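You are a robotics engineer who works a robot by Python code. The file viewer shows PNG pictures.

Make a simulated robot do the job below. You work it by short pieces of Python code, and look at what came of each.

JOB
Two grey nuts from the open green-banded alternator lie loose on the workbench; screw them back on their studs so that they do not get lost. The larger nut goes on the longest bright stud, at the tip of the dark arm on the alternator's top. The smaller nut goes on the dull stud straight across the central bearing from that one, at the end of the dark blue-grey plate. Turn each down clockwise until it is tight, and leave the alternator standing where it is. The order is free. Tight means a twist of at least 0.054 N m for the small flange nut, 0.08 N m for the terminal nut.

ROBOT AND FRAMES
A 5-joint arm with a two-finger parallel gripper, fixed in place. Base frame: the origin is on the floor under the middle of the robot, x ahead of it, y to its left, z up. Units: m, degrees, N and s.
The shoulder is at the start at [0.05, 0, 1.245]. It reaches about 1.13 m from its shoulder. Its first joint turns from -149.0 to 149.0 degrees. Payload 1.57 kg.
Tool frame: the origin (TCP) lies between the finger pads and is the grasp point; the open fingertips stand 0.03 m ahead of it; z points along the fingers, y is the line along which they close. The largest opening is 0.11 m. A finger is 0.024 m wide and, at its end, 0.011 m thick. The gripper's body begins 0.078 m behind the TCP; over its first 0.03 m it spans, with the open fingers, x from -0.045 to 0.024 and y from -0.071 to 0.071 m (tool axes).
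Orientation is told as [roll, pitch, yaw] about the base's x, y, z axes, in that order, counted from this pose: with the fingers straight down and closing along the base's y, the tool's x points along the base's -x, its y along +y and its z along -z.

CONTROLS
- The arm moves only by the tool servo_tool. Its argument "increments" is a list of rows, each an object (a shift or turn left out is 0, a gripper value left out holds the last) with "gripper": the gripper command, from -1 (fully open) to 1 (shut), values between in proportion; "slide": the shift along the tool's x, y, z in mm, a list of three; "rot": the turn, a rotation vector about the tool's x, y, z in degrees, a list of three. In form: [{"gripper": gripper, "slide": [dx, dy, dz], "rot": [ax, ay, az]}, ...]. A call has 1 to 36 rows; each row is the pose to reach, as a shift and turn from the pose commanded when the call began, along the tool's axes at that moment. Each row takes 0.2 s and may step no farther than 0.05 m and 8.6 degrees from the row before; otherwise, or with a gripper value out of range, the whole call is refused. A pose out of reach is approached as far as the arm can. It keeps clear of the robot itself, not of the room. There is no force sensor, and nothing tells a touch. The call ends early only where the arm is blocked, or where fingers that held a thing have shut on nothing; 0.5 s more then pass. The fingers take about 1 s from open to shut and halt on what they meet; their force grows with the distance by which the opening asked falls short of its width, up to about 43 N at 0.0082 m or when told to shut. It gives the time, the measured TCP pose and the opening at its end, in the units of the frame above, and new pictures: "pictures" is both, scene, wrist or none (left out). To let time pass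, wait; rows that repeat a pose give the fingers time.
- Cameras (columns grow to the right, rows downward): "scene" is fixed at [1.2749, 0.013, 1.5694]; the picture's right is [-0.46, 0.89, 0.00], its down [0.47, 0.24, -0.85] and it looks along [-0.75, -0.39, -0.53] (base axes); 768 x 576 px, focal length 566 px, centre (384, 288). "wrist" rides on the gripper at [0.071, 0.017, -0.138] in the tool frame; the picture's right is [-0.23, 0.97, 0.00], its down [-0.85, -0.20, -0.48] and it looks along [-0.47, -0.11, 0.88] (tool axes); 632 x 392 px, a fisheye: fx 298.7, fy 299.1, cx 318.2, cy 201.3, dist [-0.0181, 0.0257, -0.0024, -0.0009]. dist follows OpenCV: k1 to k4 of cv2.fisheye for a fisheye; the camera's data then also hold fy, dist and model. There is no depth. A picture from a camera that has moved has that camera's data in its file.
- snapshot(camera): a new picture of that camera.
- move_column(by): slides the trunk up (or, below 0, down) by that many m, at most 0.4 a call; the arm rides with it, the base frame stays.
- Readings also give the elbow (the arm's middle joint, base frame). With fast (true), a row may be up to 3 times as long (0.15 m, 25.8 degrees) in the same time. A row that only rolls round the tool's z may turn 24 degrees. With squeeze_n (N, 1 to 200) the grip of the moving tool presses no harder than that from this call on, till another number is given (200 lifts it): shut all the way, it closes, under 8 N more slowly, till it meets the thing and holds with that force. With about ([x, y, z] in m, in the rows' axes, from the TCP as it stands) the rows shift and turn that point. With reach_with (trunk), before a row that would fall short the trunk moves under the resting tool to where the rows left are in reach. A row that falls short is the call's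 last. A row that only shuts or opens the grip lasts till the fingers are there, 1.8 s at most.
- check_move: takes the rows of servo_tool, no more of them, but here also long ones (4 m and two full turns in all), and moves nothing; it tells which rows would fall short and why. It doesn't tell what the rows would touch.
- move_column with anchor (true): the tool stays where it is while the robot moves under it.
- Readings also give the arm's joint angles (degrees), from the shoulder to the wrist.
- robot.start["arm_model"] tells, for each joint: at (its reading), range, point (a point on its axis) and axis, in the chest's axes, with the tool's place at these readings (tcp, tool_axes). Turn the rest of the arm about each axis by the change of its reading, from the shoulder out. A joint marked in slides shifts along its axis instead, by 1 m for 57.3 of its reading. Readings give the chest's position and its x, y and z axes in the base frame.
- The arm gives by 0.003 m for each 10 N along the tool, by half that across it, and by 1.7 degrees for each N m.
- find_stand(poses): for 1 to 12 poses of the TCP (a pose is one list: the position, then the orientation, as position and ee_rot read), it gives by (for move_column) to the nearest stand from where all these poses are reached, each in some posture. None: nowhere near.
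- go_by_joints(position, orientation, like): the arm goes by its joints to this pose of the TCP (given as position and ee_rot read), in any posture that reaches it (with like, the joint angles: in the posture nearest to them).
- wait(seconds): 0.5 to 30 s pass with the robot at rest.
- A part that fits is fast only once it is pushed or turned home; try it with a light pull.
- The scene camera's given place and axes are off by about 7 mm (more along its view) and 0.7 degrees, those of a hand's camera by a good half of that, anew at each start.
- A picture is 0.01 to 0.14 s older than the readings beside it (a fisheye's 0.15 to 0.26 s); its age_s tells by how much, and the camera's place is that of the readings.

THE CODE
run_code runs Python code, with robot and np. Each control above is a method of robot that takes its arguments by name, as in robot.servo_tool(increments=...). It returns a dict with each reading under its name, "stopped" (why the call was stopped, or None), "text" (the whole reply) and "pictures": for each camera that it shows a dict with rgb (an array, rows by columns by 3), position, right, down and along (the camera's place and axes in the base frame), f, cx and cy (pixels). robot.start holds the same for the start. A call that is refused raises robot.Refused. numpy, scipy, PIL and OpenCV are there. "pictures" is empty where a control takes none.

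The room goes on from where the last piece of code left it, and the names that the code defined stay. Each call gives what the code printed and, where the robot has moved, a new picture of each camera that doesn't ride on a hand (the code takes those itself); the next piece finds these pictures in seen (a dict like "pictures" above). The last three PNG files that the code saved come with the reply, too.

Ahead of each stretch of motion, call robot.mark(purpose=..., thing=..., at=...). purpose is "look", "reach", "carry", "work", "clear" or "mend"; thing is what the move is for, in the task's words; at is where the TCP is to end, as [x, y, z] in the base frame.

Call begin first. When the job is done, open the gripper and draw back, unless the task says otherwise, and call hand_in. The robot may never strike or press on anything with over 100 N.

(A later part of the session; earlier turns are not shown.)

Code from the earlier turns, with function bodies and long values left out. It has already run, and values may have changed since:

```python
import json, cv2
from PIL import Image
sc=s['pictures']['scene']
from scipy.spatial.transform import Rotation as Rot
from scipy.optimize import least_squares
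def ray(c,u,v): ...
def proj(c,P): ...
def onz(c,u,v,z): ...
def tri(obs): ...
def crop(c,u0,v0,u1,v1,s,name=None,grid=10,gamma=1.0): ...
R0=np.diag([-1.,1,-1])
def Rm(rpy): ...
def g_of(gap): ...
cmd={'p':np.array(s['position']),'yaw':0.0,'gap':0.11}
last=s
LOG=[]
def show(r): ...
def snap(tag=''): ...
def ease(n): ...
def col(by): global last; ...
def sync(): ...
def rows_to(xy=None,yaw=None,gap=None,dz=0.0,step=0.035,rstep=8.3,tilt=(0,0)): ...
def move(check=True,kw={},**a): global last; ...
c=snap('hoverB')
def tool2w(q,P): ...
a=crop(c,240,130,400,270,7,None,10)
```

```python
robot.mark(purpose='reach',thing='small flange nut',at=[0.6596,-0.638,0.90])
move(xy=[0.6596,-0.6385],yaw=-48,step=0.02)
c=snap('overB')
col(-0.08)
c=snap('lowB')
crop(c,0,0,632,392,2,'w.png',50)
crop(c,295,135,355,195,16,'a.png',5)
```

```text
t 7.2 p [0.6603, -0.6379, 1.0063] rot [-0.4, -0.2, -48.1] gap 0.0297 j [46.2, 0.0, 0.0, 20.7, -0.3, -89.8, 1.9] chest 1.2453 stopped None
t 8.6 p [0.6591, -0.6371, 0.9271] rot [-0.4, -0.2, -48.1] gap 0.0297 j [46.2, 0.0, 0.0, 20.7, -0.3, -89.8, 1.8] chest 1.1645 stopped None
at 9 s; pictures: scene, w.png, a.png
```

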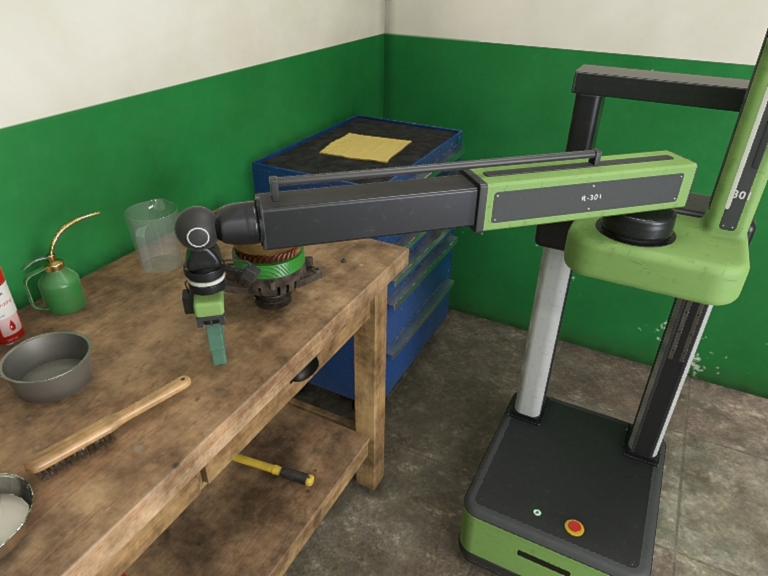

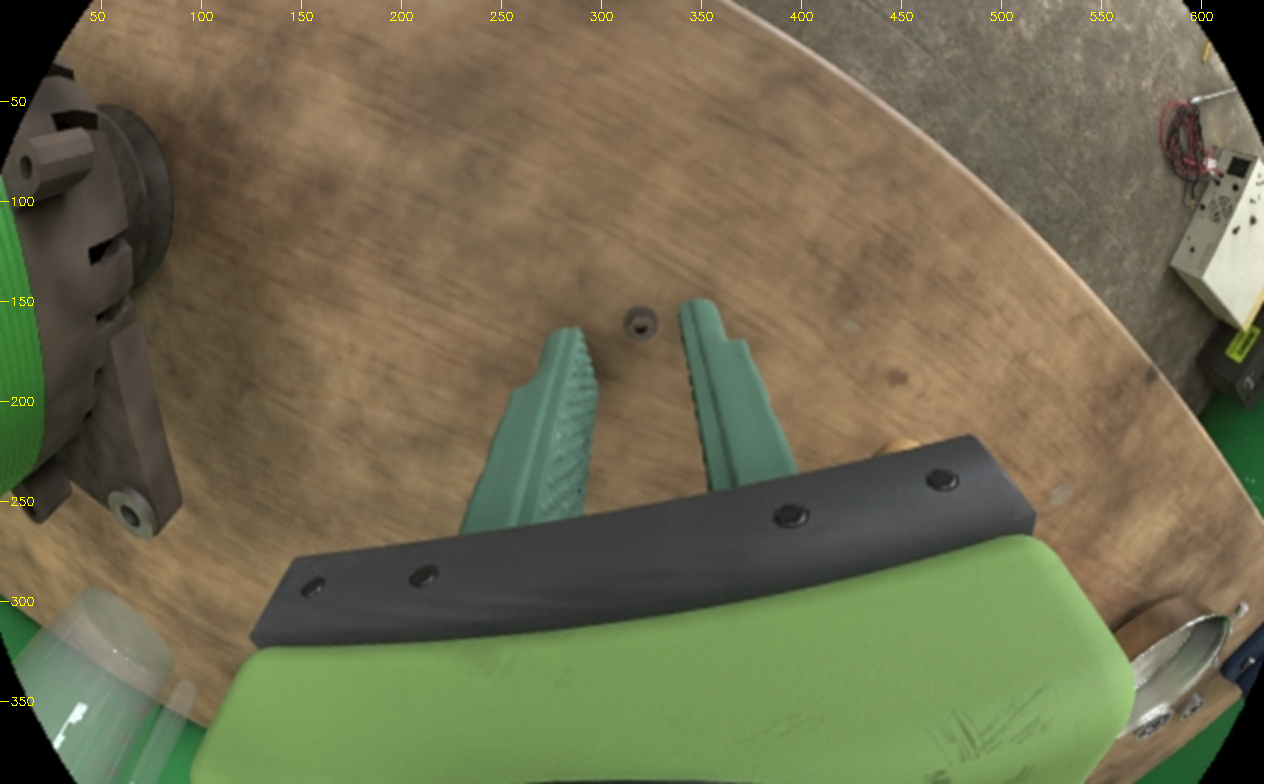

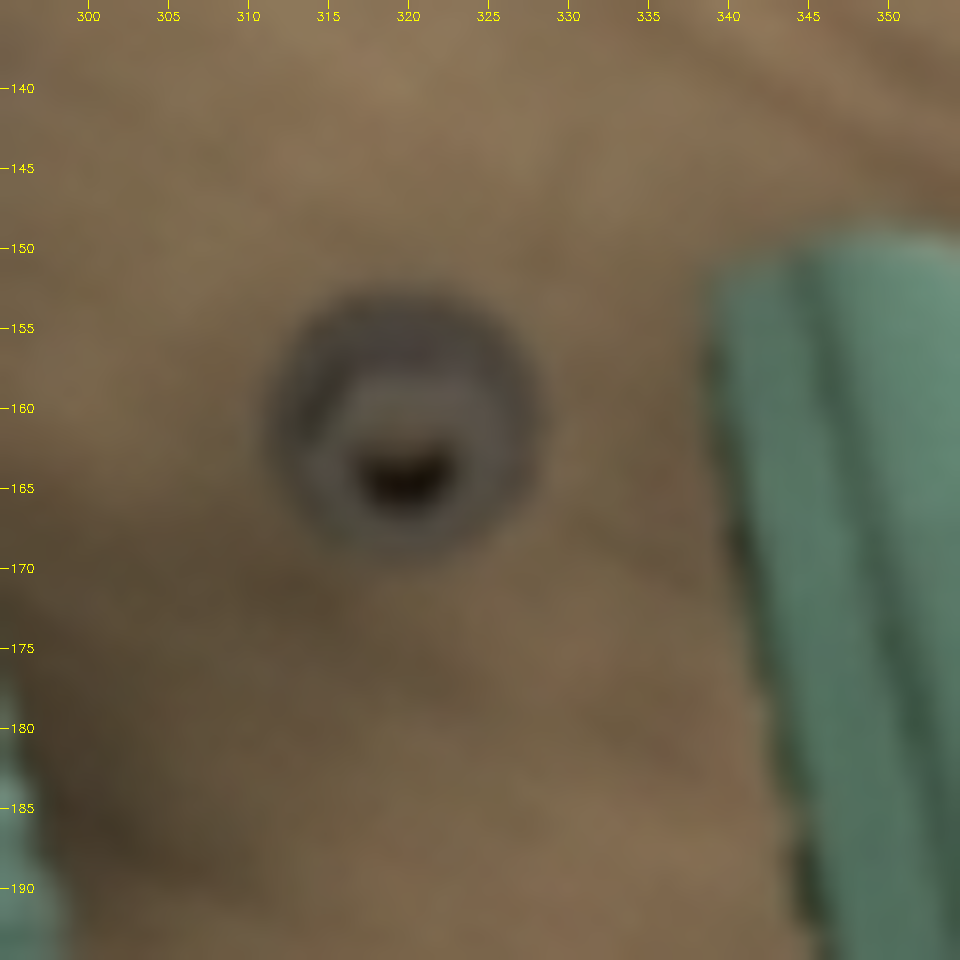

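```python
def avg(n=8):
    ims=[robot.snapshot(camera='wrist')['pictures']['wrist'] for _ in range(n)]
    A=np.array([i['rgb'] for i in ims],float)
    return A.mean(0),A.std(0).mean(),[i['position'] for i in ims]
A,sd,ps=avg(8);print(sd,ps[:3])
c['avg']=A
def img(q): return q.get('avg',q['rgb']).astype(np.float32)
def ortho(q,ctr,z,half,res,yaw=0,cam=None,interp=cv2.INTER_CUBIC):
    # view from above; right = tool +y, down = tool -x for that yaw
    n=int(round(2*half/res));g=(np.arange(n)-(n-1)/2)*res
    R=Rm([0,0,yaw]);U,V=np.meshgrid(g,g)
    P=np.array([ctr[0],ctr[1],z])+U[...,None]*R[:,1]-V[...,None]*R[:,0]
    uv=proj(cam or q,P).astype(np.float32)
    return cv2.remap(img(q),uv[...,0],uv[...,1],interp),uv,P
for q in LOG: print(q['tag'],q['position'],Rm(q['rpy']).T@(q['position']-q['p']),Rm(q['rpy']).T@q['along'])
o=ortho(c,onz(c,319.7,163.3,0.876),0.876,0.009,0.00002,-48.1,interp=cv2.INTER_LANCZOS4)[0]
Image.fromarray(np.clip((o-45)*4,0,255).astype(np.uint8)).save('a.png')
os_=[ortho(q,[0.64,-0.64],0.872,0.12,0.0005,-48)[0] for q in LOG[2:]]
Image.fromarray(np.clip(np.hstack(os_),0,255).astype(np.uint8)).save('b.png')
```

```text
3.1100707930272136 [array([ 0.6243, -0.5726,  1.0628]), array([ 0.6243, -0.5726,  1.0628]), array([ 0.6243, -0.5726,  1.0628])]
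start [0.7488 0.0227 1.1422] [ 0.0728  0.0191 -0.135 ] [-0.4664 -0.1073  0.8781]
hoverB [ 0.7021 -0.167   1.1434] [ 0.0727  0.018  -0.1358] [-0.4648 -0.1106  0.8784]
hoverB [ 0.6095 -0.5954  1.1421] [ 0.0711  0.0166 -0.1365] [-0.464  -0.1108  0.8789]
overB [ 0.6239 -0.5723  1.1431] [ 0.0727  0.0158 -0.1372] [-0.4665 -0.107   0.8781]
lowB [ 0.6243 -0.5726  1.0628] [ 0.0708  0.0162 -0.1361] [-0.4653 -0.1066  0.8787]
at 9 s; pictures: a.png, b.png
```

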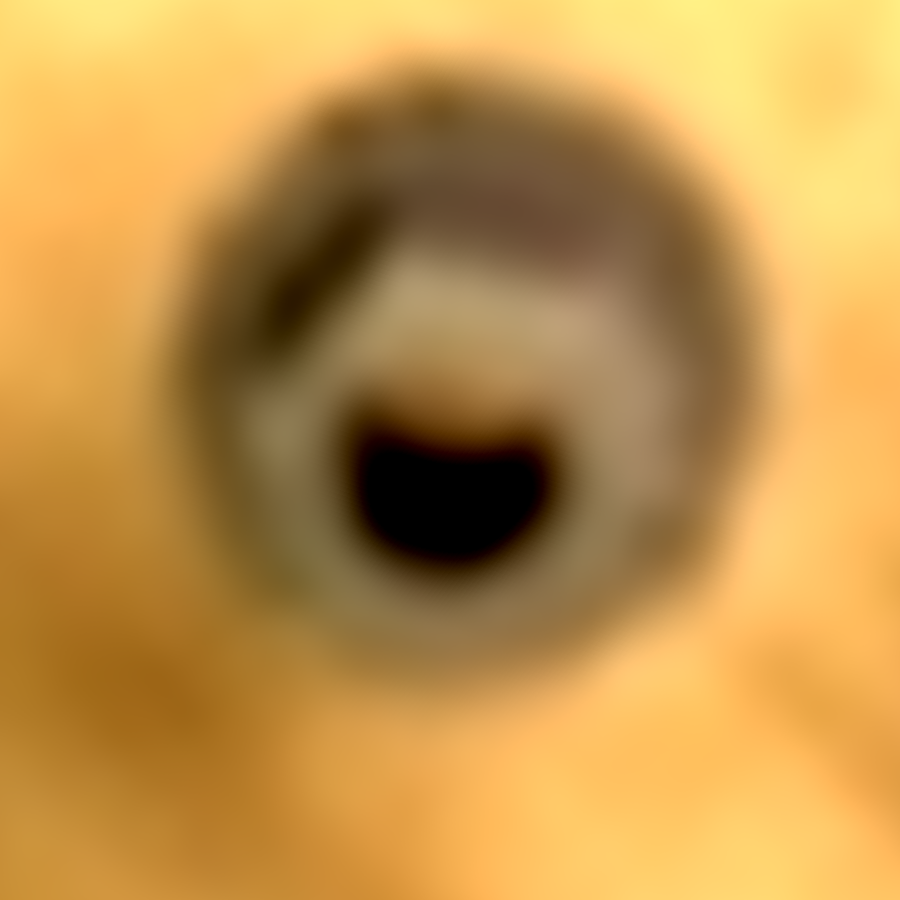

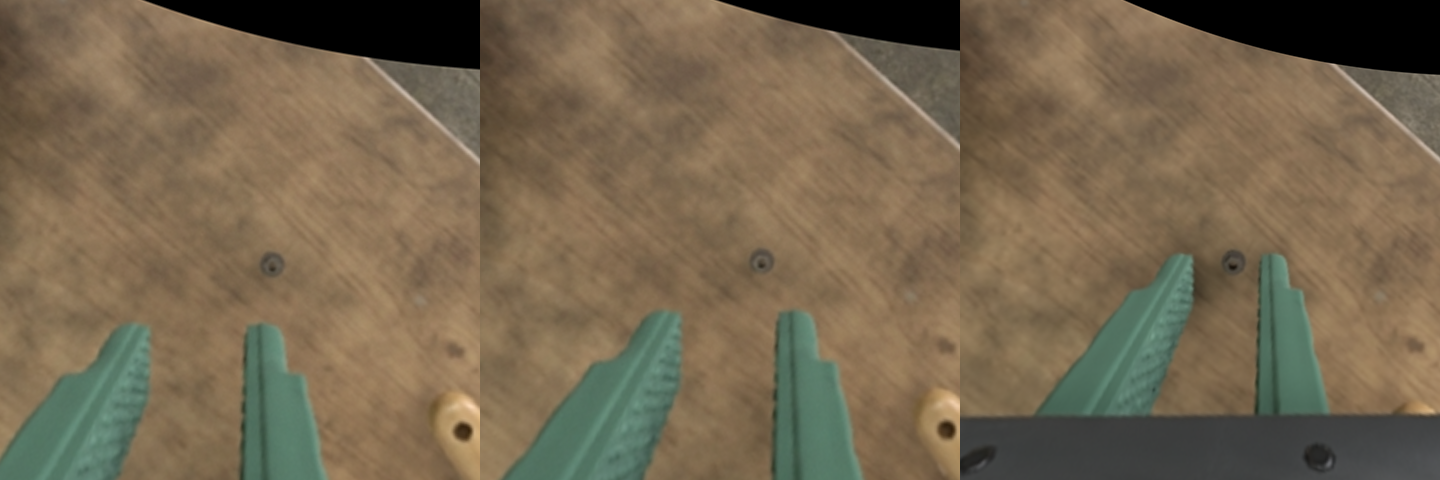

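```python
def ov(q,box,sf,pts,cam=None,gamma=1.0,grid=10):
    qq=dict(q);qq['rgb']=np.clip(img(q),0,255).astype(np.uint8)
    a=crop(qq,*box,sf,None,grid,gamma)
    for u,v in pts: cv2.circle(a,(int((u-box[0]+.5)*sf),int((v-box[1]+.5)*sf)),2,(255,0,0),-1)
    return a
# mean camera-in-tool
def Rcam(q): return np.array([q['right'],q['down'],q['along']]).T
ct0=np.mean([Rm(q['rpy']).T@(q['position']-q['p']) for q in LOG],0)
cR0=Rot.from_matrix([Rm(q['rpy']).T@Rcam(q) for q in LOG]).mean().as_matrix()
K={k:c[k] for k in ('f','fy','cx','cy','dist','model')}
def mkcam(p,R): return dict(K,position=np.array(p),right=R[:,0],down=R[:,1],along=R[:,2])
tc=mkcam(ct0,cR0);print(ct0,cR0)
def tips(g,cam): return [proj(cam,[x,y,0.03]) for x in (-.012,.012) for y in (-g/2,g/2)]
q=LOG[0]
a=np.hstack([ov(q,(205,165,255,225),12,tips(.1097,tc)),ov(q,(390,128,440,188),12,tips(.1097,tc))])
b=np.hstack([ov(c,(260,150,310,210),12,tips(.0297,tc)),ov(c,(325,140,375,200),12,tips(.0297,tc))])
Image.fromarray(a).save('a.png');Image.fromarray(b).save('b.png')
print(tips(.1097,tc),tips(.0297,tc))
```

```text
[ 0.072   0.0172 -0.1361] [[-0.2269 -0.8555 -0.4654]
 [ 0.9739 -0.1993 -0.1084]
 [ 0.     -0.4779  0.8784]]
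[array([240.9883, 211.6519]), array([407.1955, 177.2929]), array([228.4056, 179.509 ]), array([402.9932, 141.3127])] [array([299.04  , 199.5023]), array([345.2224, 189.951 ]), array([288.8833, 165.0641]), array([337.514 , 154.3863])]
at 9 s; pictures: a.png, b.png
```

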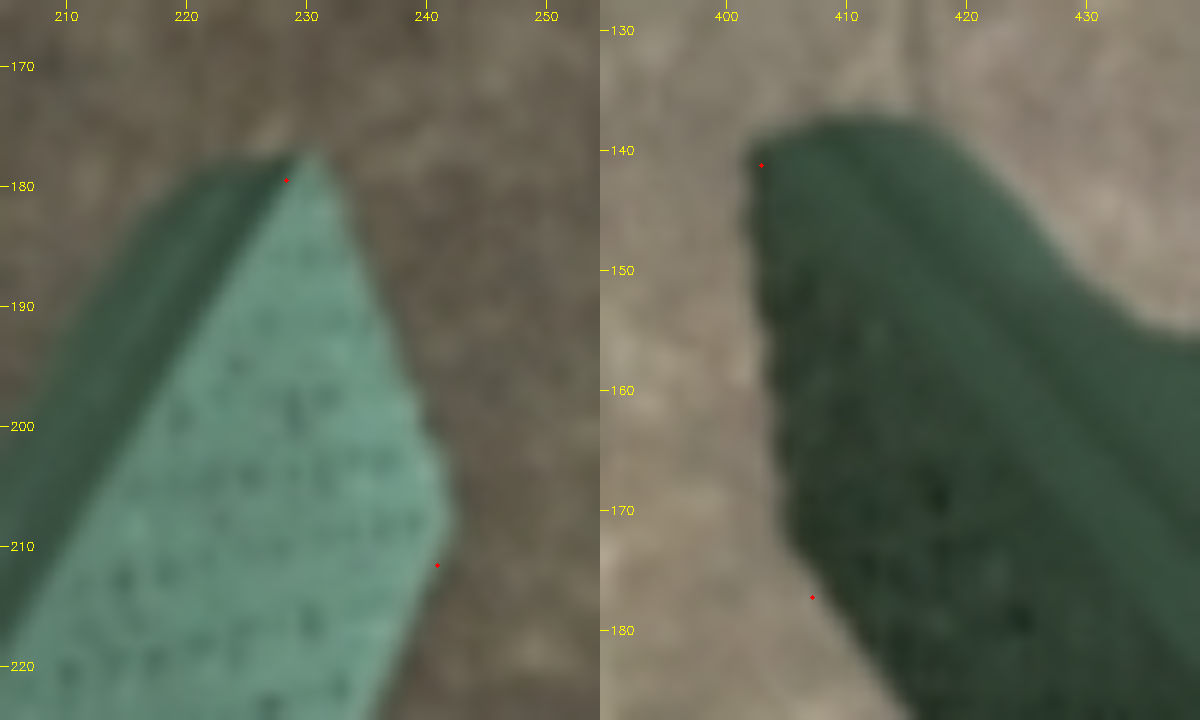

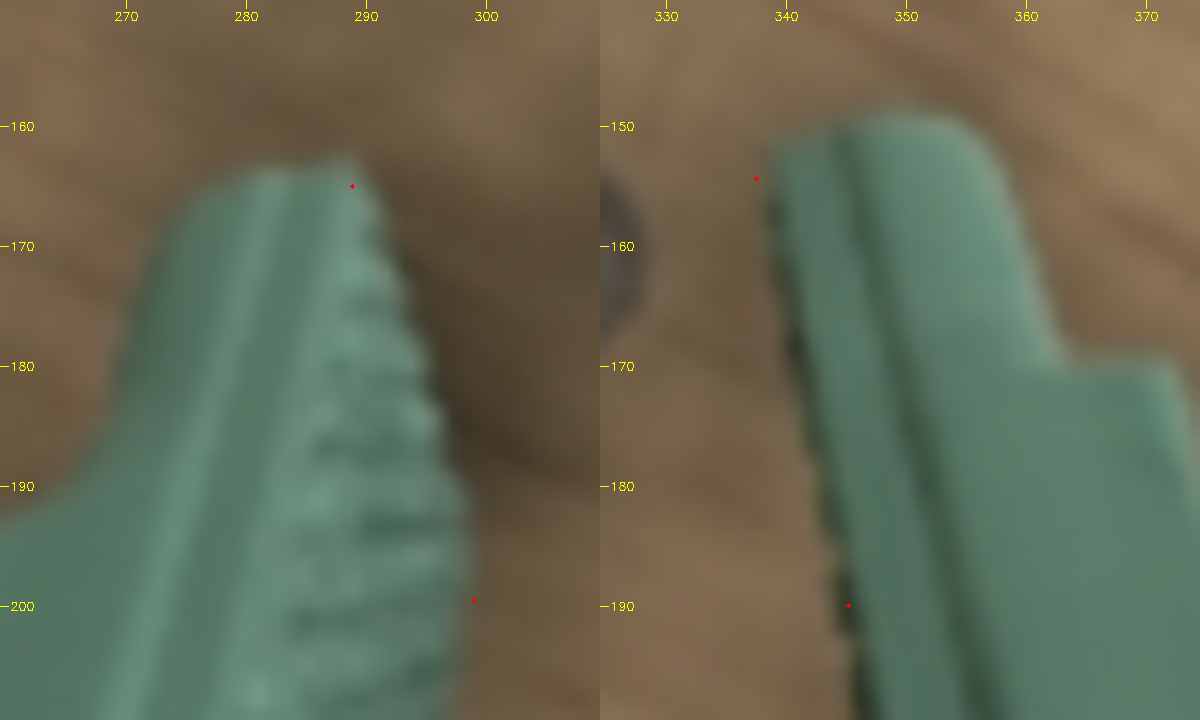

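```python
from scipy.sparse import lil_matrix
def gmask(q):
    m=np.ones((392,632),np.uint8)
    cv2.fillPoly(m,[np.array([(85,392),(120,310),(143,273),(490,210),(525,255),(575,330),(570,392)])],0)
    g=q['gap']
    for sgn in (-1,1):
        P=[[x,sgn*(g/2+y),z] for x in (-.014,.016) for y,z in ((-.002,.033),(.014,.033),(.022,.0),(.028,-.08),(-.002,-.08))]
        cv2.fillConvexPoly(m,cv2.convexHull(proj(tc,np.array(P)).astype(np.int32)),0)
    yy,xx=np.mgrid[:392,:632];m[np.hypot(xx-318,yy-201)>325]=0
    m[:2]=0;m[:,:2]=0;m[:,-2:]=0
    return m
def camof(q): return q.get('cam',q)
def match(ids,ctr,z,half,res,win=14,srch=8,stride=20,thr=0.85,hp=6,lp=1.0,sel=None):
    O=[]
    for i in ids:
        q=LOG[i];o,uv,P=ortho(q,ctr,z,half,res,0,camof(q))
        m=cv2.remap(gmask(q),uv[...,0],uv[...,1],cv2.INTER_NEAREST)
        g=np.log(o.mean(2).clip(5,255));g=cv2.GaussianBlur(g,(0,0),lp)-cv2.GaussianBlur(g,(0,0),hp)
        O.append((g.astype(np.float32),m))
    n=O[0][0].shape[0];tr=[];R=Rm([0,0,0])
    for y in range(win+srch,n-win-srch,stride):
        for x in range(win+srch,n-win-srch,stride):
            if sel is not None and not sel(P[y,x]): continue
            ok=[k for k in range(len(ids)) if O[k][1][y-win-4:y+win+5,x-win-4:x+win+5].all()]
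            if len(ok)<2: continue
            T=O[ok[0]][0][y-win:y+win+1,x-win:x+win+1]
            ob=[(ids[ok[0]],proj(camof(LOG[ids[ok[0]]]),P[y,x]))]
            for k in ok[1:]:
                S=O[k][0][y-win-srch:y+win+srch+1,x-win-srch:x+win+srch+1]
                r=cv2.matchTemplate(S,T,cv2.TM_CCOEFF_NORMED);_,mx,_,(a,b)=cv2.minMaxLoc(r)
                if mx<thr or a in (0,2*srch) or b in (0,2*srch): continue
                w=r[b-1:b+2,a-1:a+2]
                gr=np.array([w[1,2]-w[1,0],w[2,1]-w[0,1]])/2;hxy=(w[2,2]+w[0,0]-w[0,2]-w[2,0])/4
                H=np.array([[w[1,2]+w[1,0]-2*w[1,1],hxy],[hxy,w[2,1]+w[0,1]-2*w[1,1]]])
                ev=np.linalg.eigvalsh(-H)
                if ev[0]<0.12*ev[1]: continue
                d=-np.linalg.solve(H,gr)
                if abs(d).max()>1: continue
                Q=P[y,x]+(a-srch+d[0])*res*R[:,1]-(b-srch+d[1])*res*R[:,0]
                ob.append((ids[k],proj(camof(LOG[ids[k]]),Q)))
            if len(ob)>1: tr.append(ob)
    return tr
def rays_c(uv):
    x=(uv[:,0]-K['cx'])/K['f'];y=(uv[:,1]-K['cy'])/K['fy'];td=np.hypot(x,y);k=K['dist'];t=td.copy()
    for _ in range(10): t=t-(t*(1+k[0]*t**2+k[1]*t**4+k[2]*t**6+k[3]*t**8)-td)/(1+3*k[0]*t**2+5*k[1]*t**4+7*k[2]*t**6+9*k[3]*t**8)
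    return np.c_[np.sin(t)*x/td,np.sin(t)*y/td,np.cos(t)]
idc=mkcam([0,0,0],np.eye(3))
FT=[(.1097,1,-1,230.8,176.3),(.1097,-1,-1,242.7,207.3),(.1097,1,1,401.5,138.8),(.1097,-1,1,405.2,172.3),(.0297,1,-1,289.3,162.2),(.0297,-1,-1,298.8,194.5),(.0297,1,1,338.5,151.0)]
def readpose(q):
    # fuse TCP reading and the camera reading
    R1=Rm(q['rpy']);R2=Rot.from_matrix(Rcam(q)@cR0.T).as_matrix()
    R=Rot.from_matrix([R1,R2]).mean(weights=[2,1]).as_matrix()
    return (q['p']+q['position']-R@ct0)/2,R
def BA(ids,planar,free=[],extra=None,verbose=True):
    global tcal,ZT
    ix={i:k for k,i in enumerate(ids)};n=len(ids)
    pr=[readpose(LOG[i]) for i in ids];p0=np.array([a for a,b in pr]);Rr=np.array([b for a,b in pr])
    T=planar+free;ti=np.array([k for k,t in enumerate(T) for _ in t]);ci=np.array([ix[o[0]] for t in T for o in t]);uv=np.array([o[1] for t in T for o in t],float)
    dc=rays_c(uv);isp=np.arange(len(T))<len(planar)
    def un(x):
        ct=ct0+x[:3]*1e-3;cR=cR0@Rot.from_rotvec(x[3:6],degrees=True).as_matrix()
        X=x[9:].reshape(n,6);p=p0+X[:,:3]*1e-3;R=Rot.from_rotvec(X[:,3:],degrees=True).as_matrix()@Rr
        return ct,cR,0.872+x[6]*1e-3,p,R,X
    def pts(x):
        ct,cR,z,p,R,X=un(x);C=(p+R@ct)[ci];RC=(R@cR)[ci];d=np.einsum('nij,nj->ni',RC,dc)
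        M=np.eye(3)-d[:,:,None]*d[:,None,:];w=np.ones(len(d))
        for it in range(2):
            A=np.zeros((len(T),3,3));b=np.zeros((len(T),3));np.add.at(A,ti,M*w[:,None,None]);np.add.at(b,ti,np.einsum('nij,nj->ni',M,C)*w[:,None])
            A[isp,2,2]+=1e7;b[isp,2]+=1e7*z
            P=np.linalg.solve(A,b[...,None])[...,0];w=1/((P[ti]-C)**2).sum(1)
        return P,proj(idc,np.einsum('nji,nj->ni',RC,P[ti]-C))-uv
    def f(x):
        ct,cR,z,p,R,X=un(x);P,e=pts(x);e=e/0.3
        nn=(e**2).sum(1,keepdims=True)+1e-12;e=e*np.sqrt(np.log1p(nn)/nn)
        cam=mkcam(ct,cR)
        ft=np.array([proj(cam,[sx*(.0115+x[7]*1e-3),sy*(g/2+x[8]*1e-3),.03])-[u,v] for g,sx,sy,u,v in FT])/0.5
        r=[e.ravel(),ft.ravel(),x[:3]/3,x[3:6]/0.35,[x[7]/1,x[8]/0.4],(X[:,:3]/0.45).ravel(),(X[:,3:]/0.07).ravel()]
        if extra: r.append(extra(ix,p,R,cam,P))
        return np.concatenate(r)
    o=least_squares(f,np.zeros(9+6*n),diff_step=None,method='lm')
    x=o.x;ct,cR,z,p,R,X=un(x);P,e=pts(x);sd=np.sqrt(np.diag(np.linalg.pinv(o.jac.T@o.jac)))
    tcal=mkcam(ct,cR);ZT=z
    for i,k in ix.items():
        LOG[i]['P']=p[k];LOG[i]['R']=R[k];LOG[i]['cam']=mkcam(p[k]+R[k]@ct,R[k]@cR)
        if verbose: print(i,LOG[i]['tag'],p[k],Rot.from_matrix(R[k]@R0.T).as_euler('xyz',degrees=True).round(2),'d',X[k].round(2))
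    print('cam',ct,x[3:9].round(2),'sd',sd[:9].round(2),'ZT',z,'med err',np.median(np.hypot(*e.T)),len(T))
    return P[len(planar):]
trB=match([4,3,2],[0.66,-0.70],0.872,0.25,0.001,win=12,stride=14,thr=0.75)
BA([2,3,4],trB)
trB=match([4,3,2],[0.66,-0.70],ZT,0.25,0.001,win=12,stride=14,thr=0.75)
BA([2,3,4],trB)
tr1=match([2,1],[0.7,-0.66],ZT,0.25,0.002,win=14,stride=10,thr=0.7,lp=1.6,hp=8);print(len(tr1))
BA([1,2,3,4],trB+tr1)
print('tip height',LOG[4]['P'][2]-.03-ZT)
```

```text
2 hoverB [ 0.6455 -0.6595  1.0062] [ -0.27  -0.03 -47.81] d [0.69 1.03 0.16 0.07 0.14 0.16]
3 overB [ 0.6577 -0.6405  1.0063] [ -0.4   -0.34 -48.16] d [-1.88 -2.41 -0.58 -0.11 -0.05 -0.06]
4 lowB [ 0.6601 -0.6369  0.9276] [ -0.32  -0.24 -48.18] d [ 0.88  0.94  0.55 -0.   -0.07 -0.1 ]
cam [ 0.0721  0.0172 -0.1418] [-0.09 -0.06  0.07 -0.    0.1   0.41] sd [0.01 0.01 0.06 0.01 0.01 0.01 0.01 0.13 0.12] ZT 0.8719967736602412 med err 0.04545847691599345 280
2 hoverB [ 0.6455 -0.6594  1.0062] [ -0.27  -0.04 -47.81] d [0.69 1.07 0.15 0.07 0.13 0.16]
3 overB [ 0.6577 -0.6405  1.0063] [ -0.4   -0.34 -48.16] d [-1.87 -2.38 -0.58 -0.11 -0.05 -0.06]
4 lowB [ 0.6601 -0.6369  0.9276] [ -0.32  -0.23 -48.18] d [ 0.9   0.95  0.57  0.01 -0.07 -0.1 ]
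cam [ 0.0721  0.0172 -0.1418] [-0.09 -0.06  0.08 -0.01  0.1   0.39] sd [0.02 0.01 0.07 0.01 0.01 0.01 0.01 0.13 0.12] ZT 0.8719933536712976 med err 0.04016976873977665 294
22
1 hoverB [ 0.7682 -0.2013  1.0066] [  0.39  -0.04 -14.81] d [ 0.3   0.69 -0.82  0.16  0.    0.05]
2 hoverB [ 0.6454 -0.6595  1.0061] [ -0.28  -0.05 -47.82] d [ 0.61  1.   -0.    0.05  0.14  0.15]
3 overB [ 0.6575 -0.6407  1.0062] [ -0.42  -0.34 -48.16] d [-2.07 -2.63 -0.68 -0.12 -0.04 -0.06]
4 lowB [ 0.66   -0.6372  0.9283] [ -0.35  -0.22 -48.18] d [ 0.82  0.65  1.26 -0.   -0.03 -0.11]
cam [ 0.0713  0.0167 -0.1392] [-0.14  0.04  0.08  0.12 -0.05 -0.11] sd [0.01 0.01 0.04 0.01 0.01 0.01 0.01 0.13 0.12] ZT 0.8721191733356419 med err 0.042479813806372474 316
tip height 0.026211270162806777
at 9 s; pictures: none, as the robot has not moved
```

```python
import scipy.optimize as so
def least_squares(f,x0,**k):
    def J(x):
        f0=f(x);return np.array([(f(x+1e-3*e)-f(x-1e-3*e))/2e-3 for e in np.eye(len(x))]).T
    return so.least_squares(f,x0,jac=J,max_nfev=40)
BA([2,3,4],trB)
print('tip height',LOG[4]['P'][2]-.03-ZT)
COL=[(3,4,-0.08)]
def ex(ix,p,R,cam,P):
    r=[np.zeros(0)]
    for a,b,dz in COL:
        if a in ix and b in ix:
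            r.append((p[ix[b]]-p[ix[a]]-[0,0,dz])/[1e-4,1e-4,2e-4]);r.append(Rot.from_matrix(R[ix[a]].T@R[ix[b]]).as_rotvec(degrees=True)/0.02)
    return np.concatenate(r)
BA([2,3,4],trB,extra=ex)
print('tip height',LOG[4]['P'][2]-.03-ZT)
BA([1,2,3,4],trB+tr1,extra=ex)
print('tip height',LOG[4]['P'][2]-.03-ZT)
```

```text
2 hoverB [ 0.6455 -0.6595  1.0066] [ -0.27  -0.04 -47.81] d [0.65 1.05 0.54 0.06 0.14 0.16]
3 overB [ 0.6579 -0.6402  1.0066] [ -0.4   -0.34 -48.16] d [-1.71 -2.13 -0.25 -0.11 -0.05 -0.06]
4 lowB [ 0.6603 -0.6368  0.9268] [ -0.29  -0.22 -48.18] d [ 1.06  1.08 -0.29  0.04 -0.08 -0.11]
cam [ 0.0723  0.0176 -0.1417] [-0.17 -0.16  0.1  -3.76  0.11  0.42] sd [0.64 0.54 0.93 0.16 0.16 0.14 1.91 0.14 0.21] ZT 0.8682419924963012 med err 0.041385082661658204 294
tip height 0.028538664215706278
2 hoverB [ 0.6461 -0.6581  1.0072] [ -0.48  -0.08 -47.8 ] d [ 1.25  2.42  1.08 -0.11  0.27  0.18]
3 overB [ 0.6584 -0.6397  1.0064] [ -0.4   -0.29 -48.15] d [-1.23 -1.57 -0.44 -0.07 -0.02 -0.05]
4 lowB [ 0.6592 -0.6387  0.9264] [ -0.19  -0.25 -48.2 ] d [-0.02 -0.85 -0.64  0.08 -0.18 -0.13]
cam [ 0.0735  0.0236 -0.1396] [-1.12 -1.77 -0.23 -1.51  0.11  0.35] sd [0.48 0.37 0.9  0.08 0.11 0.13 1.14 0.14 0.21] ZT 0.8704902451308322 med err 0.17482519479819533 294
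tip height 0.02594065052944783
1 hoverB [ 0.7682 -0.2009  1.0051] [  0.69  -0.05 -14.82] d [ 0.33  1.14 -2.35  0.45 -0.08  0.04]
2 hoverB [ 0.6459 -0.6584  1.0069] [ -0.56  -0.17 -47.81] d [ 1.02  2.11  0.8  -0.23  0.26  0.17]
3 overB [ 0.6583 -0.6401  1.0073] [ -0.54  -0.26 -48.17] d [-1.32 -2.02  0.41 -0.14  0.1  -0.07]
4 lowB [ 0.6592 -0.6391  0.9282] [ -0.4   -0.24 -48.2 ] d [-0.03 -1.24  1.13 -0.04 -0.01 -0.13]
cam [ 0.073   0.021  -0.1391] [-0.9  -1.06 -0.12  4.9   0.04  0.14] sd [0.47 0.28 0.88 0.08 0.08 0.08 1.09 0.14 0.21] ZT 0.8768960638777513 med err 0.19777300066966727 316
tip height 0.02130691339259916
at 9 s; pictures: none, as the robot has not moved
```

```python
import time, inspect
for i in (1,2,3): LOG[i]['sxy']=10
def BA(ids,planar,free=[],extra=None,verbose=True):
    global tcal,ZT,FE
    ix={i:k for k,i in enumerate(ids)};n=len(ids)
    pr=[readpose(LOG[i]) for i in ids];p0=np.array([a for a,b in pr]);Rr=np.array([b for a,b in pr])
    SG=np.array([[10,10,.45,.3,.3,1] if 'sxy' in LOG[i] else [.45,.45,.45,.07,.07,.07] for i in ids])
    T=planar+free;ti=np.array([k for k,t in enumerate(T) for _ in t]);ci=np.array([ix[o[0]] for t in T for o in t]);uv=np.array([o[1] for t in T for o in t],float)
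    dc=rays_c(uv);isp=np.arange(len(T))<len(planar)
    def un(x):
        ct=ct0+x[:3]*1e-3;cR=cR0@Rot.from_rotvec(x[3:6],degrees=True).as_matrix()
        X=x[9:].reshape(n,6);p=p0+X[:,:3]*1e-3;R=Rot.from_rotvec(X[:,3:],degrees=True).as_matrix()@Rr
        return ct,cR,0.87+x[6]*1e-3,p,R,X
    def pts(x):
        ct,cR,z,p,R,X=un(x);C=(p+R@ct)[ci];RC=(R@cR)[ci];d=np.einsum('nij,nj->ni',RC,dc)
        M=np.eye(3)-d[:,:,None]*d[:,None,:];w=np.ones(len(d))
        for it in range(2):
            A=np.zeros((len(T),3,3));b=np.zeros((len(T),3));np.add.at(A,ti,M*w[:,None,None]);np.add.at(b,ti,np.einsum('nij,nj->ni',M,C)*w[:,None])
            A[isp,2,2]+=1e6;b[isp,2]+=1e6*z
            P=np.linalg.solve(A,b[...,None])[...,0];w=1/((P[ti]-C)**2).sum(1)
        return P,proj(idc,np.einsum('nji,nj->ni',RC,P[ti]-C))-uv
    def f(x):
        ct,cR,z,p,R,X=un(x);P,e=pts(x);e=e/0.2
        nn=(e**2).sum(1,keepdims=True)+1e-12;e=e*np.sqrt(np.log1p(nn)/nn)
        cam=mkcam(ct,cR)
        ft=np.array([proj(cam,[sx*(.0115+x[7]*1e-3),sy*(g/2+x[8]*1e-3),.03])-[u,v] for g,sx,sy,u,v in FT])/0.5
        r=[e.ravel(),ft.ravel(),x[:3]/3,x[3:6]/0.35,[x[6]/50,x[7]/1,x[8]/0.4],(X/SG).ravel()]
        if extra: r.append(extra(ix,p,R,cam,P))
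        return np.concatenate(r)
    o=least_squares(f,np.zeros(9+6*n))
    x=o.x;ct,cR,z,p,R,X=un(x);P,e=pts(x);sd=np.sqrt(np.diag(np.linalg.pinv(o.jac.T@o.jac)))
    tcal=mkcam(ct,cR);ZT=z;FE=[e[ti==k] for k in range(len(planar),len(T))]
    for i,k in ix.items():
        LOG[i]['P']=p[k];LOG[i]['R']=R[k];LOG[i]['cam']=mkcam(p[k]+R[k]@ct,R[k]@cR)
        if verbose: print(i,LOG[i]['tag'],p[k],Rot.from_matrix(R[k]@R0.T).as_euler('xyz',degrees=True).round(2),'d',X[k].round(2))
    print('cam',ct,x[3:9].round(2),'sd',sd[:9].round(2),'ZT',z,'med err',np.median(np.hypot(*e.T)),len(T))
    return P[len(planar):]
COL=[]
BA([2,3,4],trB)
q=LOG[4]
print('tip height',q['P'][2]-.03-ZT)
for uv,h in (((319.8,161.0),.001),((319.6,163.4),.005)):
    N=onz(q['cam'],*uv,ZT+h);print(N,q['R'].T@(N-q['P']))
def snap(tag='',n=6):
    time.sleep(0.6)
    robot.snapshot(camera='wrist')
    ims=[robot.snapshot(camera='wrist')['pictures']['wrist'] for _ in range(n)]
    c=ims[-1];c['avg']=np.mean([i['rgb'] for i in ims],0);c['rgb']=c['avg'].round().astype(np.uint8)
    c['p']=np.array(last['position']);c['rpy']=np.array(last['ee_rot']);c['gap']=last['finger_gap'];c['j']=last['joint angles'];c['tag']=tag;c['chest']=last['chest position']
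    c['scene']=robot.snapshot(camera='scene')['pictures']['scene'];c['cmd']={k:np.copy(v) for k,v in cmd.items()}
    p,R=readpose(c);c['P']=p;c['R']=R;c['cam']=mkcam(p+R@tcal['position'],R@Rcam(tcal))
    LOG.append(c);print('pic',len(LOG)-1,tag,p);return c
print(cmd)
```

```text
2 hoverB [ 0.6447 -0.6613  1.0064] [ -0.26   0.14 -47.71] d [-0.1  -0.82  0.32  0.2   0.26  0.27]
3 overB [ 0.6568 -0.642   1.0065] [ -0.39  -0.27 -48.05] d [-2.79 -3.87 -0.32 -0.05 -0.01  0.05]
4 lowB [ 0.6592 -0.6378  0.9271] [ -0.37  -0.2  -48.07] d [ 0.01  0.01  0.   -0.   -0.01 -0.  ]
cam [ 0.0717  0.0167 -0.1422] [ 0.1   0.04  0.13 -0.58  0.1   0.43] sd [0.7  0.54 0.94 0.2  0.15 0.14 1.99 0.14 0.21] ZT 0.8694223859770952 med err 0.03236519015140883 294
tip height 0.027653749628647084
[ 0.661  -0.639   0.8704] [-0.0019  0.0009  0.0567]
[ 0.661  -0.6393  0.8744] [-0.0021  0.0007  0.0527]
{'p': array([ 0.6596, -0.6385,  0.9276]), 'yaw': -48, 'gap': 0.03, 'R': array([[-0.6691,  0.7431,  0.    ],
       [ 0.7431,  0.6691,  0.    ],
       [ 0.    ,  0.    , -1.    ]])}
at 9 s; pictures: none, as the robot has not moved
```

```python
def syncq(q):
    cmd['p']=q['P'].copy();cmd['R']=q['R'].copy()
    y=Rot.from_matrix(q['R']@R0.T).as_euler('xyz',degrees=True)[2]
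    cmd['yaw']=y+360*round((cmd['yaw']-y)/360)
syncq(LOG[4])
robot.mark(purpose='reach',thing='small flange nut',at=[0.661,-0.639,0.901])
move(xy=[0.661,-0.6391],yaw=-33,gap=0.02,step=0.02,rstep=5)
col(-0.019)
c=snap('lowB2')
crop(c,280,135,360,215,12,'a.png',5)
trB=match([4,3,2,5],[0.66,-0.70],ZT,0.25,0.001,win=12,stride=14,thr=0.75)
BA([2,3,4,5],trB)
print('tip height',c['P'][2]-.03-ZT)
```

```text
t 10.2 p [0.6617, -0.6391, 0.9254] rot [-0.1, 0.1, -33.2] gap 0.02 j [46.2, 0.0, 0.0, 20.9, -0.2, -90.1, -13.0] chest 1.1646 stopped None
t 11.0 p [0.6619, -0.639, 0.9097] rot [0.1, -0.1, -33.1] gap 0.0196 j [46.2, 0.0, 0.0, 21.0, 0.0, -90.0, -13.1] chest 1.1451 stopped None
pic 5 lowB2 [ 0.6624 -0.6387  0.9097]
2 hoverB [ 0.6458 -0.6612  1.0062] [ -0.15   0.19 -47.69] d [ 1.   -0.72  0.15  0.31  0.2   0.28]
3 overB [ 0.6578 -0.6421  1.0064] [ -0.28  -0.24 -48.04] d [-1.85 -3.95 -0.44  0.04 -0.08  0.06]
4 lowB [ 0.66   -0.6376  0.9279] [ -0.28  -0.24 -48.07] d [ 0.75  0.24  0.78  0.03 -0.1   0.01]
5 lowB2 [ 0.6616 -0.6389  0.9092] [ -0.06  -0.08 -33.15] d [-0.75 -0.23 -0.5  -0.06  0.09 -0.01]
cam [ 0.0712  0.0169 -0.1428] [ 0.29 -0.05  0.1   2.74  0.11  0.49] sd [0.6  0.48 0.92 0.16 0.14 0.14 1.47 0.14 0.21] ZT 0.8727383802679332 med err 0.03861066683617749 346
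tip height 0.006480790270681602
at 11 s; pictures: scene, a.png
```

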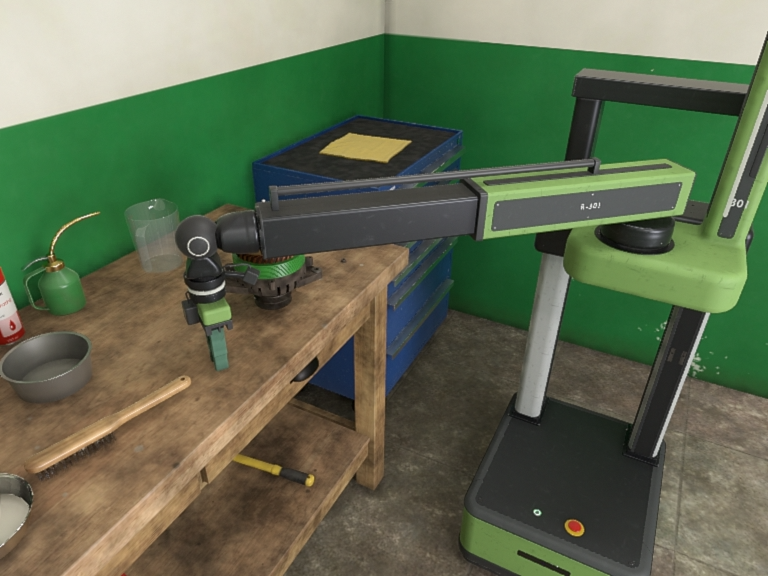

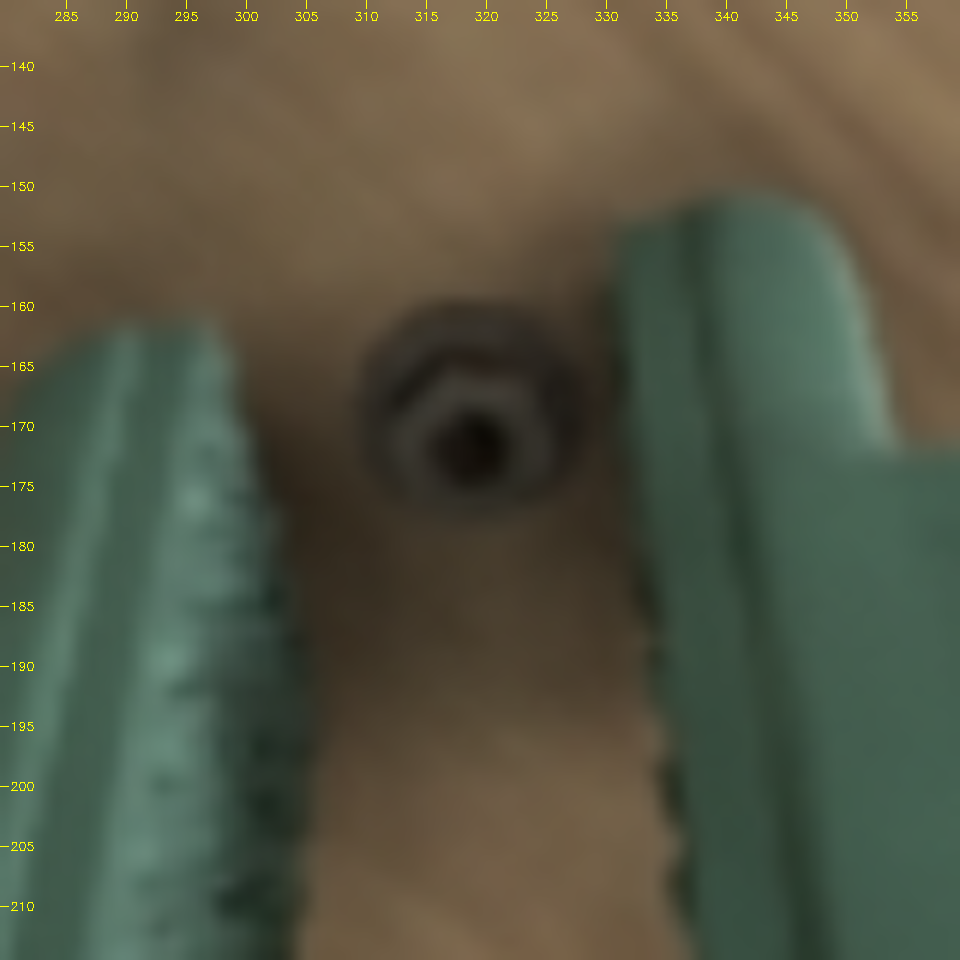

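```python
ZC=[(2,3,0),(3,4,-0.08),(4,5,-0.019)]
def ex(ix,p,R,cam,P):
    r=[np.zeros(0)]
    for a,b,dz in ZC:
        if a in ix and b in ix: r.append([(p[ix[b],2]-p[ix[a],2]-dz)/2e-4])
    for a,b in COL:
        if a in ix and b in ix:
            r.append((p[ix[b]]-p[ix[a]])[:2]/1e-4);r.append(Rot.from_matrix(R[ix[a]].T@R[ix[b]]).as_rotvec(degrees=True)/0.02)
    return np.concatenate(r)
BA([2,3,4,5],trB,extra=ex)
q=c
print('tip height',c['P'][2]-.03-ZT)
for uv,h in (((318.7,168.6),.001),((318.7,171.5),.005)):
    N=onz(q['cam'],*uv,ZT+h);print(N,q['R'].T@(N-q['P']))
o=ortho(c,N,ZT+.005,0.009,0.00002,-33.15,c['cam'],interp=cv2.INTER_LANCZOS4)[0]
Image.fromarray(np.clip((o-10)*4,0,255).astype(np.uint8)).save('a.png')
Image.fromarray(np.hstack([crop(LOG[i]['scene'],200,335,240,380,10,None,5) for i in (3,4,5)])).save('b.png')
print(proj(sc,[N[0],N[1],ZT+.002]))
for i in (4,5):
    q=LOG[i];print(proj(sc,q['P']+np.array([[x,q['gap']/2+y,.03] for x in (-.012,.012) for y in (0,.011)])@q['R'].T))
print(last['text'])
```

```text
2 hoverB [ 0.6457 -0.6615  1.0069] [ -0.15   0.18 -47.69] d [ 0.89 -0.96  0.81  0.31  0.2   0.28]
3 overB [ 0.6578 -0.642   1.0071] [ -0.29  -0.25 -48.04] d [-1.78 -3.89  0.21  0.03 -0.08  0.06]
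4 lowB [ 0.6601 -0.6375  0.9273] [ -0.28  -0.24 -48.07] d [ 0.85  0.34  0.26  0.03 -0.1   0.01]
5 lowB2 [ 0.6615 -0.639   0.9084] [ -0.06  -0.08 -33.15] d [-0.85 -0.33 -1.29 -0.06  0.09 -0.01]
cam [ 0.0712  0.017  -0.1428] [ 0.29 -0.06  0.1  -0.67  0.12  0.5 ] sd [0.59 0.44 0.92 0.15 0.13 0.14 1.06 0.14 0.21] ZT 0.8693339047963518 med err 0.03854524736003854 346
tip height 0.009094593166017129
[ 0.6618 -0.6386  0.8703] [0.     0.0005 0.0381]
[ 0.662  -0.6389  0.8743] [-0.0004  0.0004  0.0341]
[230.943  364.3165]
[[223.7955 359.0523]
 [223.8872 362.7205]
 [236.9278 357.0877]
 [237.1313 360.7214]]
[[225.7769 366.1059]
 [227.4266 369.4083]
 [238.1993 362.1569]
 [239.9279 365.3985]]
clock: 11.0
position: [0.6619, -0.639, 0.9097]
ee_rot: [0.1, -0.1, -33.1]
finger_gap: 0.0196
joint angles: [46.2, 0.0, 0.0, 21.0, 0.0, -90.0, -13.1]
elbow: [0.5962, -0.5665, 1.1477]
trunk travel left (down, up): [-0.641, 0.329]
chest position: [-0.0022, 0.0007, 1.1451]
chest axes: [[1.0, 0.0, 0.0016], [0.0, 1.0, -0.0014], [-0.0016, 0.0014, 1.0]]
at 11 s; pictures: a.png, b.png
```

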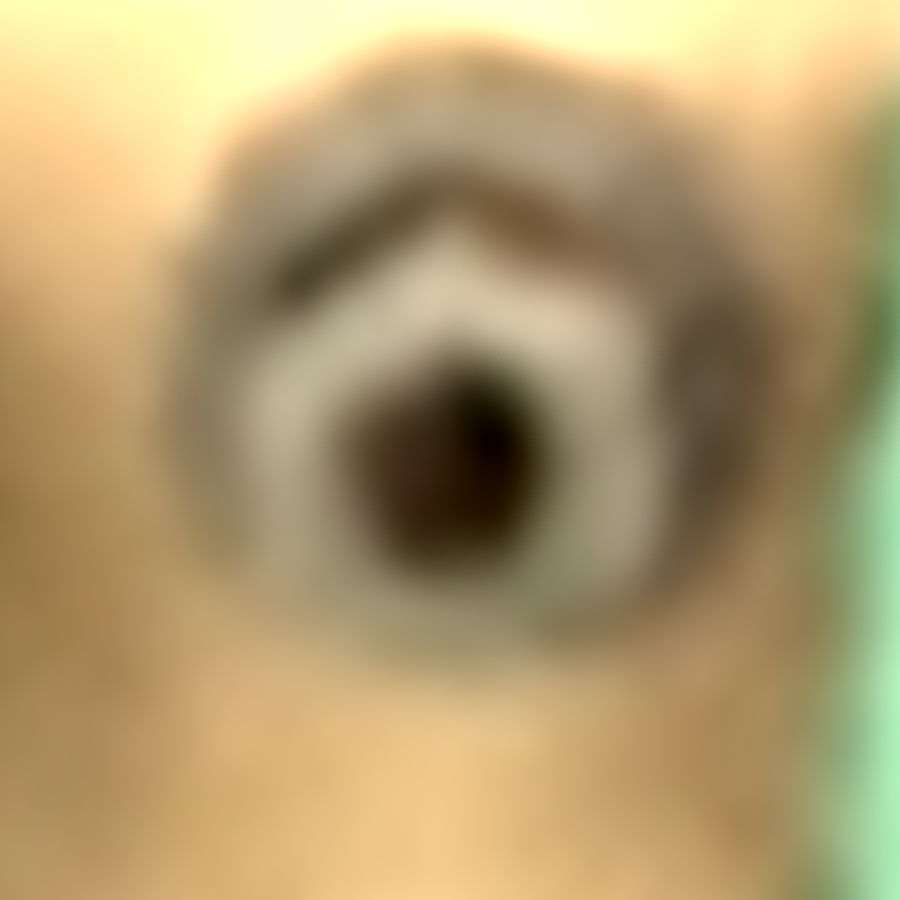

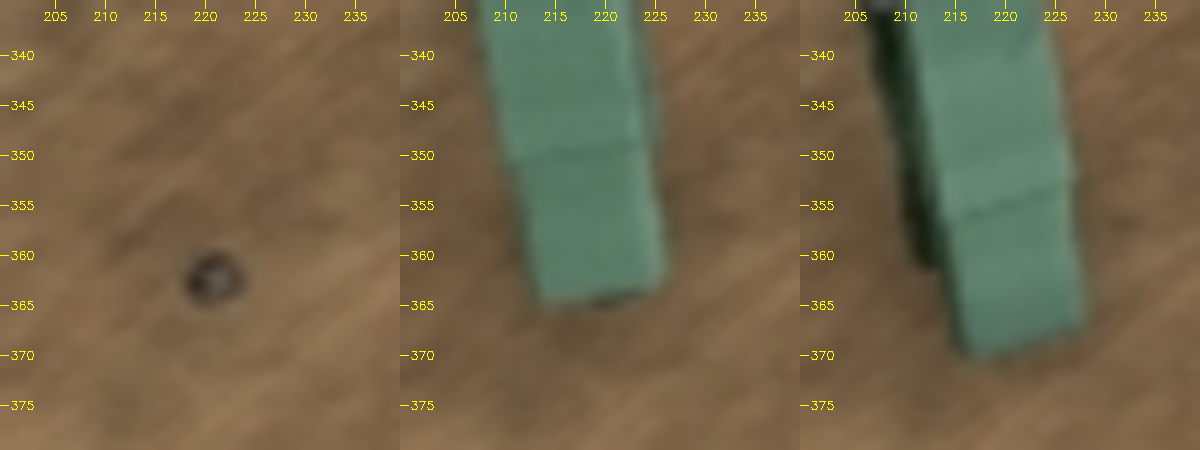

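```python
def shift(a,b,box,guess,sr=5):
    u0,v0,u1,v1=box
    A=cv2.GaussianBlur(a.astype(np.float32).mean(2),(0,0),.7);B=cv2.GaussianBlur(b.astype(np.float32).mean(2),(0,0),.7)
    T=A[v0:v1,u0:u1];gu,gv=guess
    r=cv2.matchTemplate(B[v0+gv-sr:v1+gv+sr,u0+gu-sr:u1+gu+sr],T,cv2.TM_CCOEFF_NORMED);_,mx,_,(x,y)=cv2.minMaxLoc(r)
    W=np.array([[1,0,u0+gu-sr+x],[0,1,v0+gv-sr+y]],np.float32)
    cc,W=cv2.findTransformECC(T,B,W,cv2.MOTION_TRANSLATION,(3,100,1e-6),None,1)
    return np.round(W[:,2]-[u0,v0],2),round(cc,3)
S3,S4,S5=[LOG[i]['scene']['rgb'] for i in (3,4,5)]
S6=robot.snapshot(camera='scene')['pictures']['scene']['rgb']
print('ring',shift(S4,S3,(184,223,213,251),(-19,-51)),shift(S4,S5,(184,223,213,251),(3,11)),shift(S4,S6,(184,223,213,251),(3,11)))
print('label',shift(S4,S3,(578,191,604,205),(5,-43)),shift(S4,S5,(578,191,604,205),(-2,9)))
print('top',shift(S4,S3,(568,60,620,100),(3,-17)),shift(S4,S5,(568,60,620,100),(-1,4)))
for nm,P in (('ring',np.array([0.66+.03,-0.6375+.03,1.165])),('label',np.array([.05+.692*.17+.722*.06,-.722*.17+.692*.06,1.165]))):
    b=proj(sc,P);print(nm,b,proj(sc,P+[0,0,.08])-b,proj(sc,P-[0,0,.019])-b,proj(sc,P+[.0014,-.0015,-.019])-b)
Image.fromarray(np.hstack([crop(LOG[i]['scene'],150,150,240,380,4,None,20) for i in (3,4,5)])).save('b.png')
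crop(c,0,0,632,392,2,'w.png',50)
```

```text
ring (array([ -8.49, -47.39]), 0.847) (array([0.31, 9.03]), 0.986) (array([0.31, 9.04]), 0.986)
label (array([  9.02, -41.31]), 0.931) (array([-1.1 ,  8.71]), 0.964)
top (array([  1.8 , -25.26]), 0.735) (array([-0.12,  4.11]), 0.997)
ring [208.181  236.2726] [ -8.6808 -47.4756] [ 1.943  10.6262] [ 0.6209 10.7849]
label [604.2476 192.4593] [  9.2197 -42.0857] [-2.0818  9.5031] [-3.0412  9.6192]
at 11 s; pictures: b.png, w.png
```

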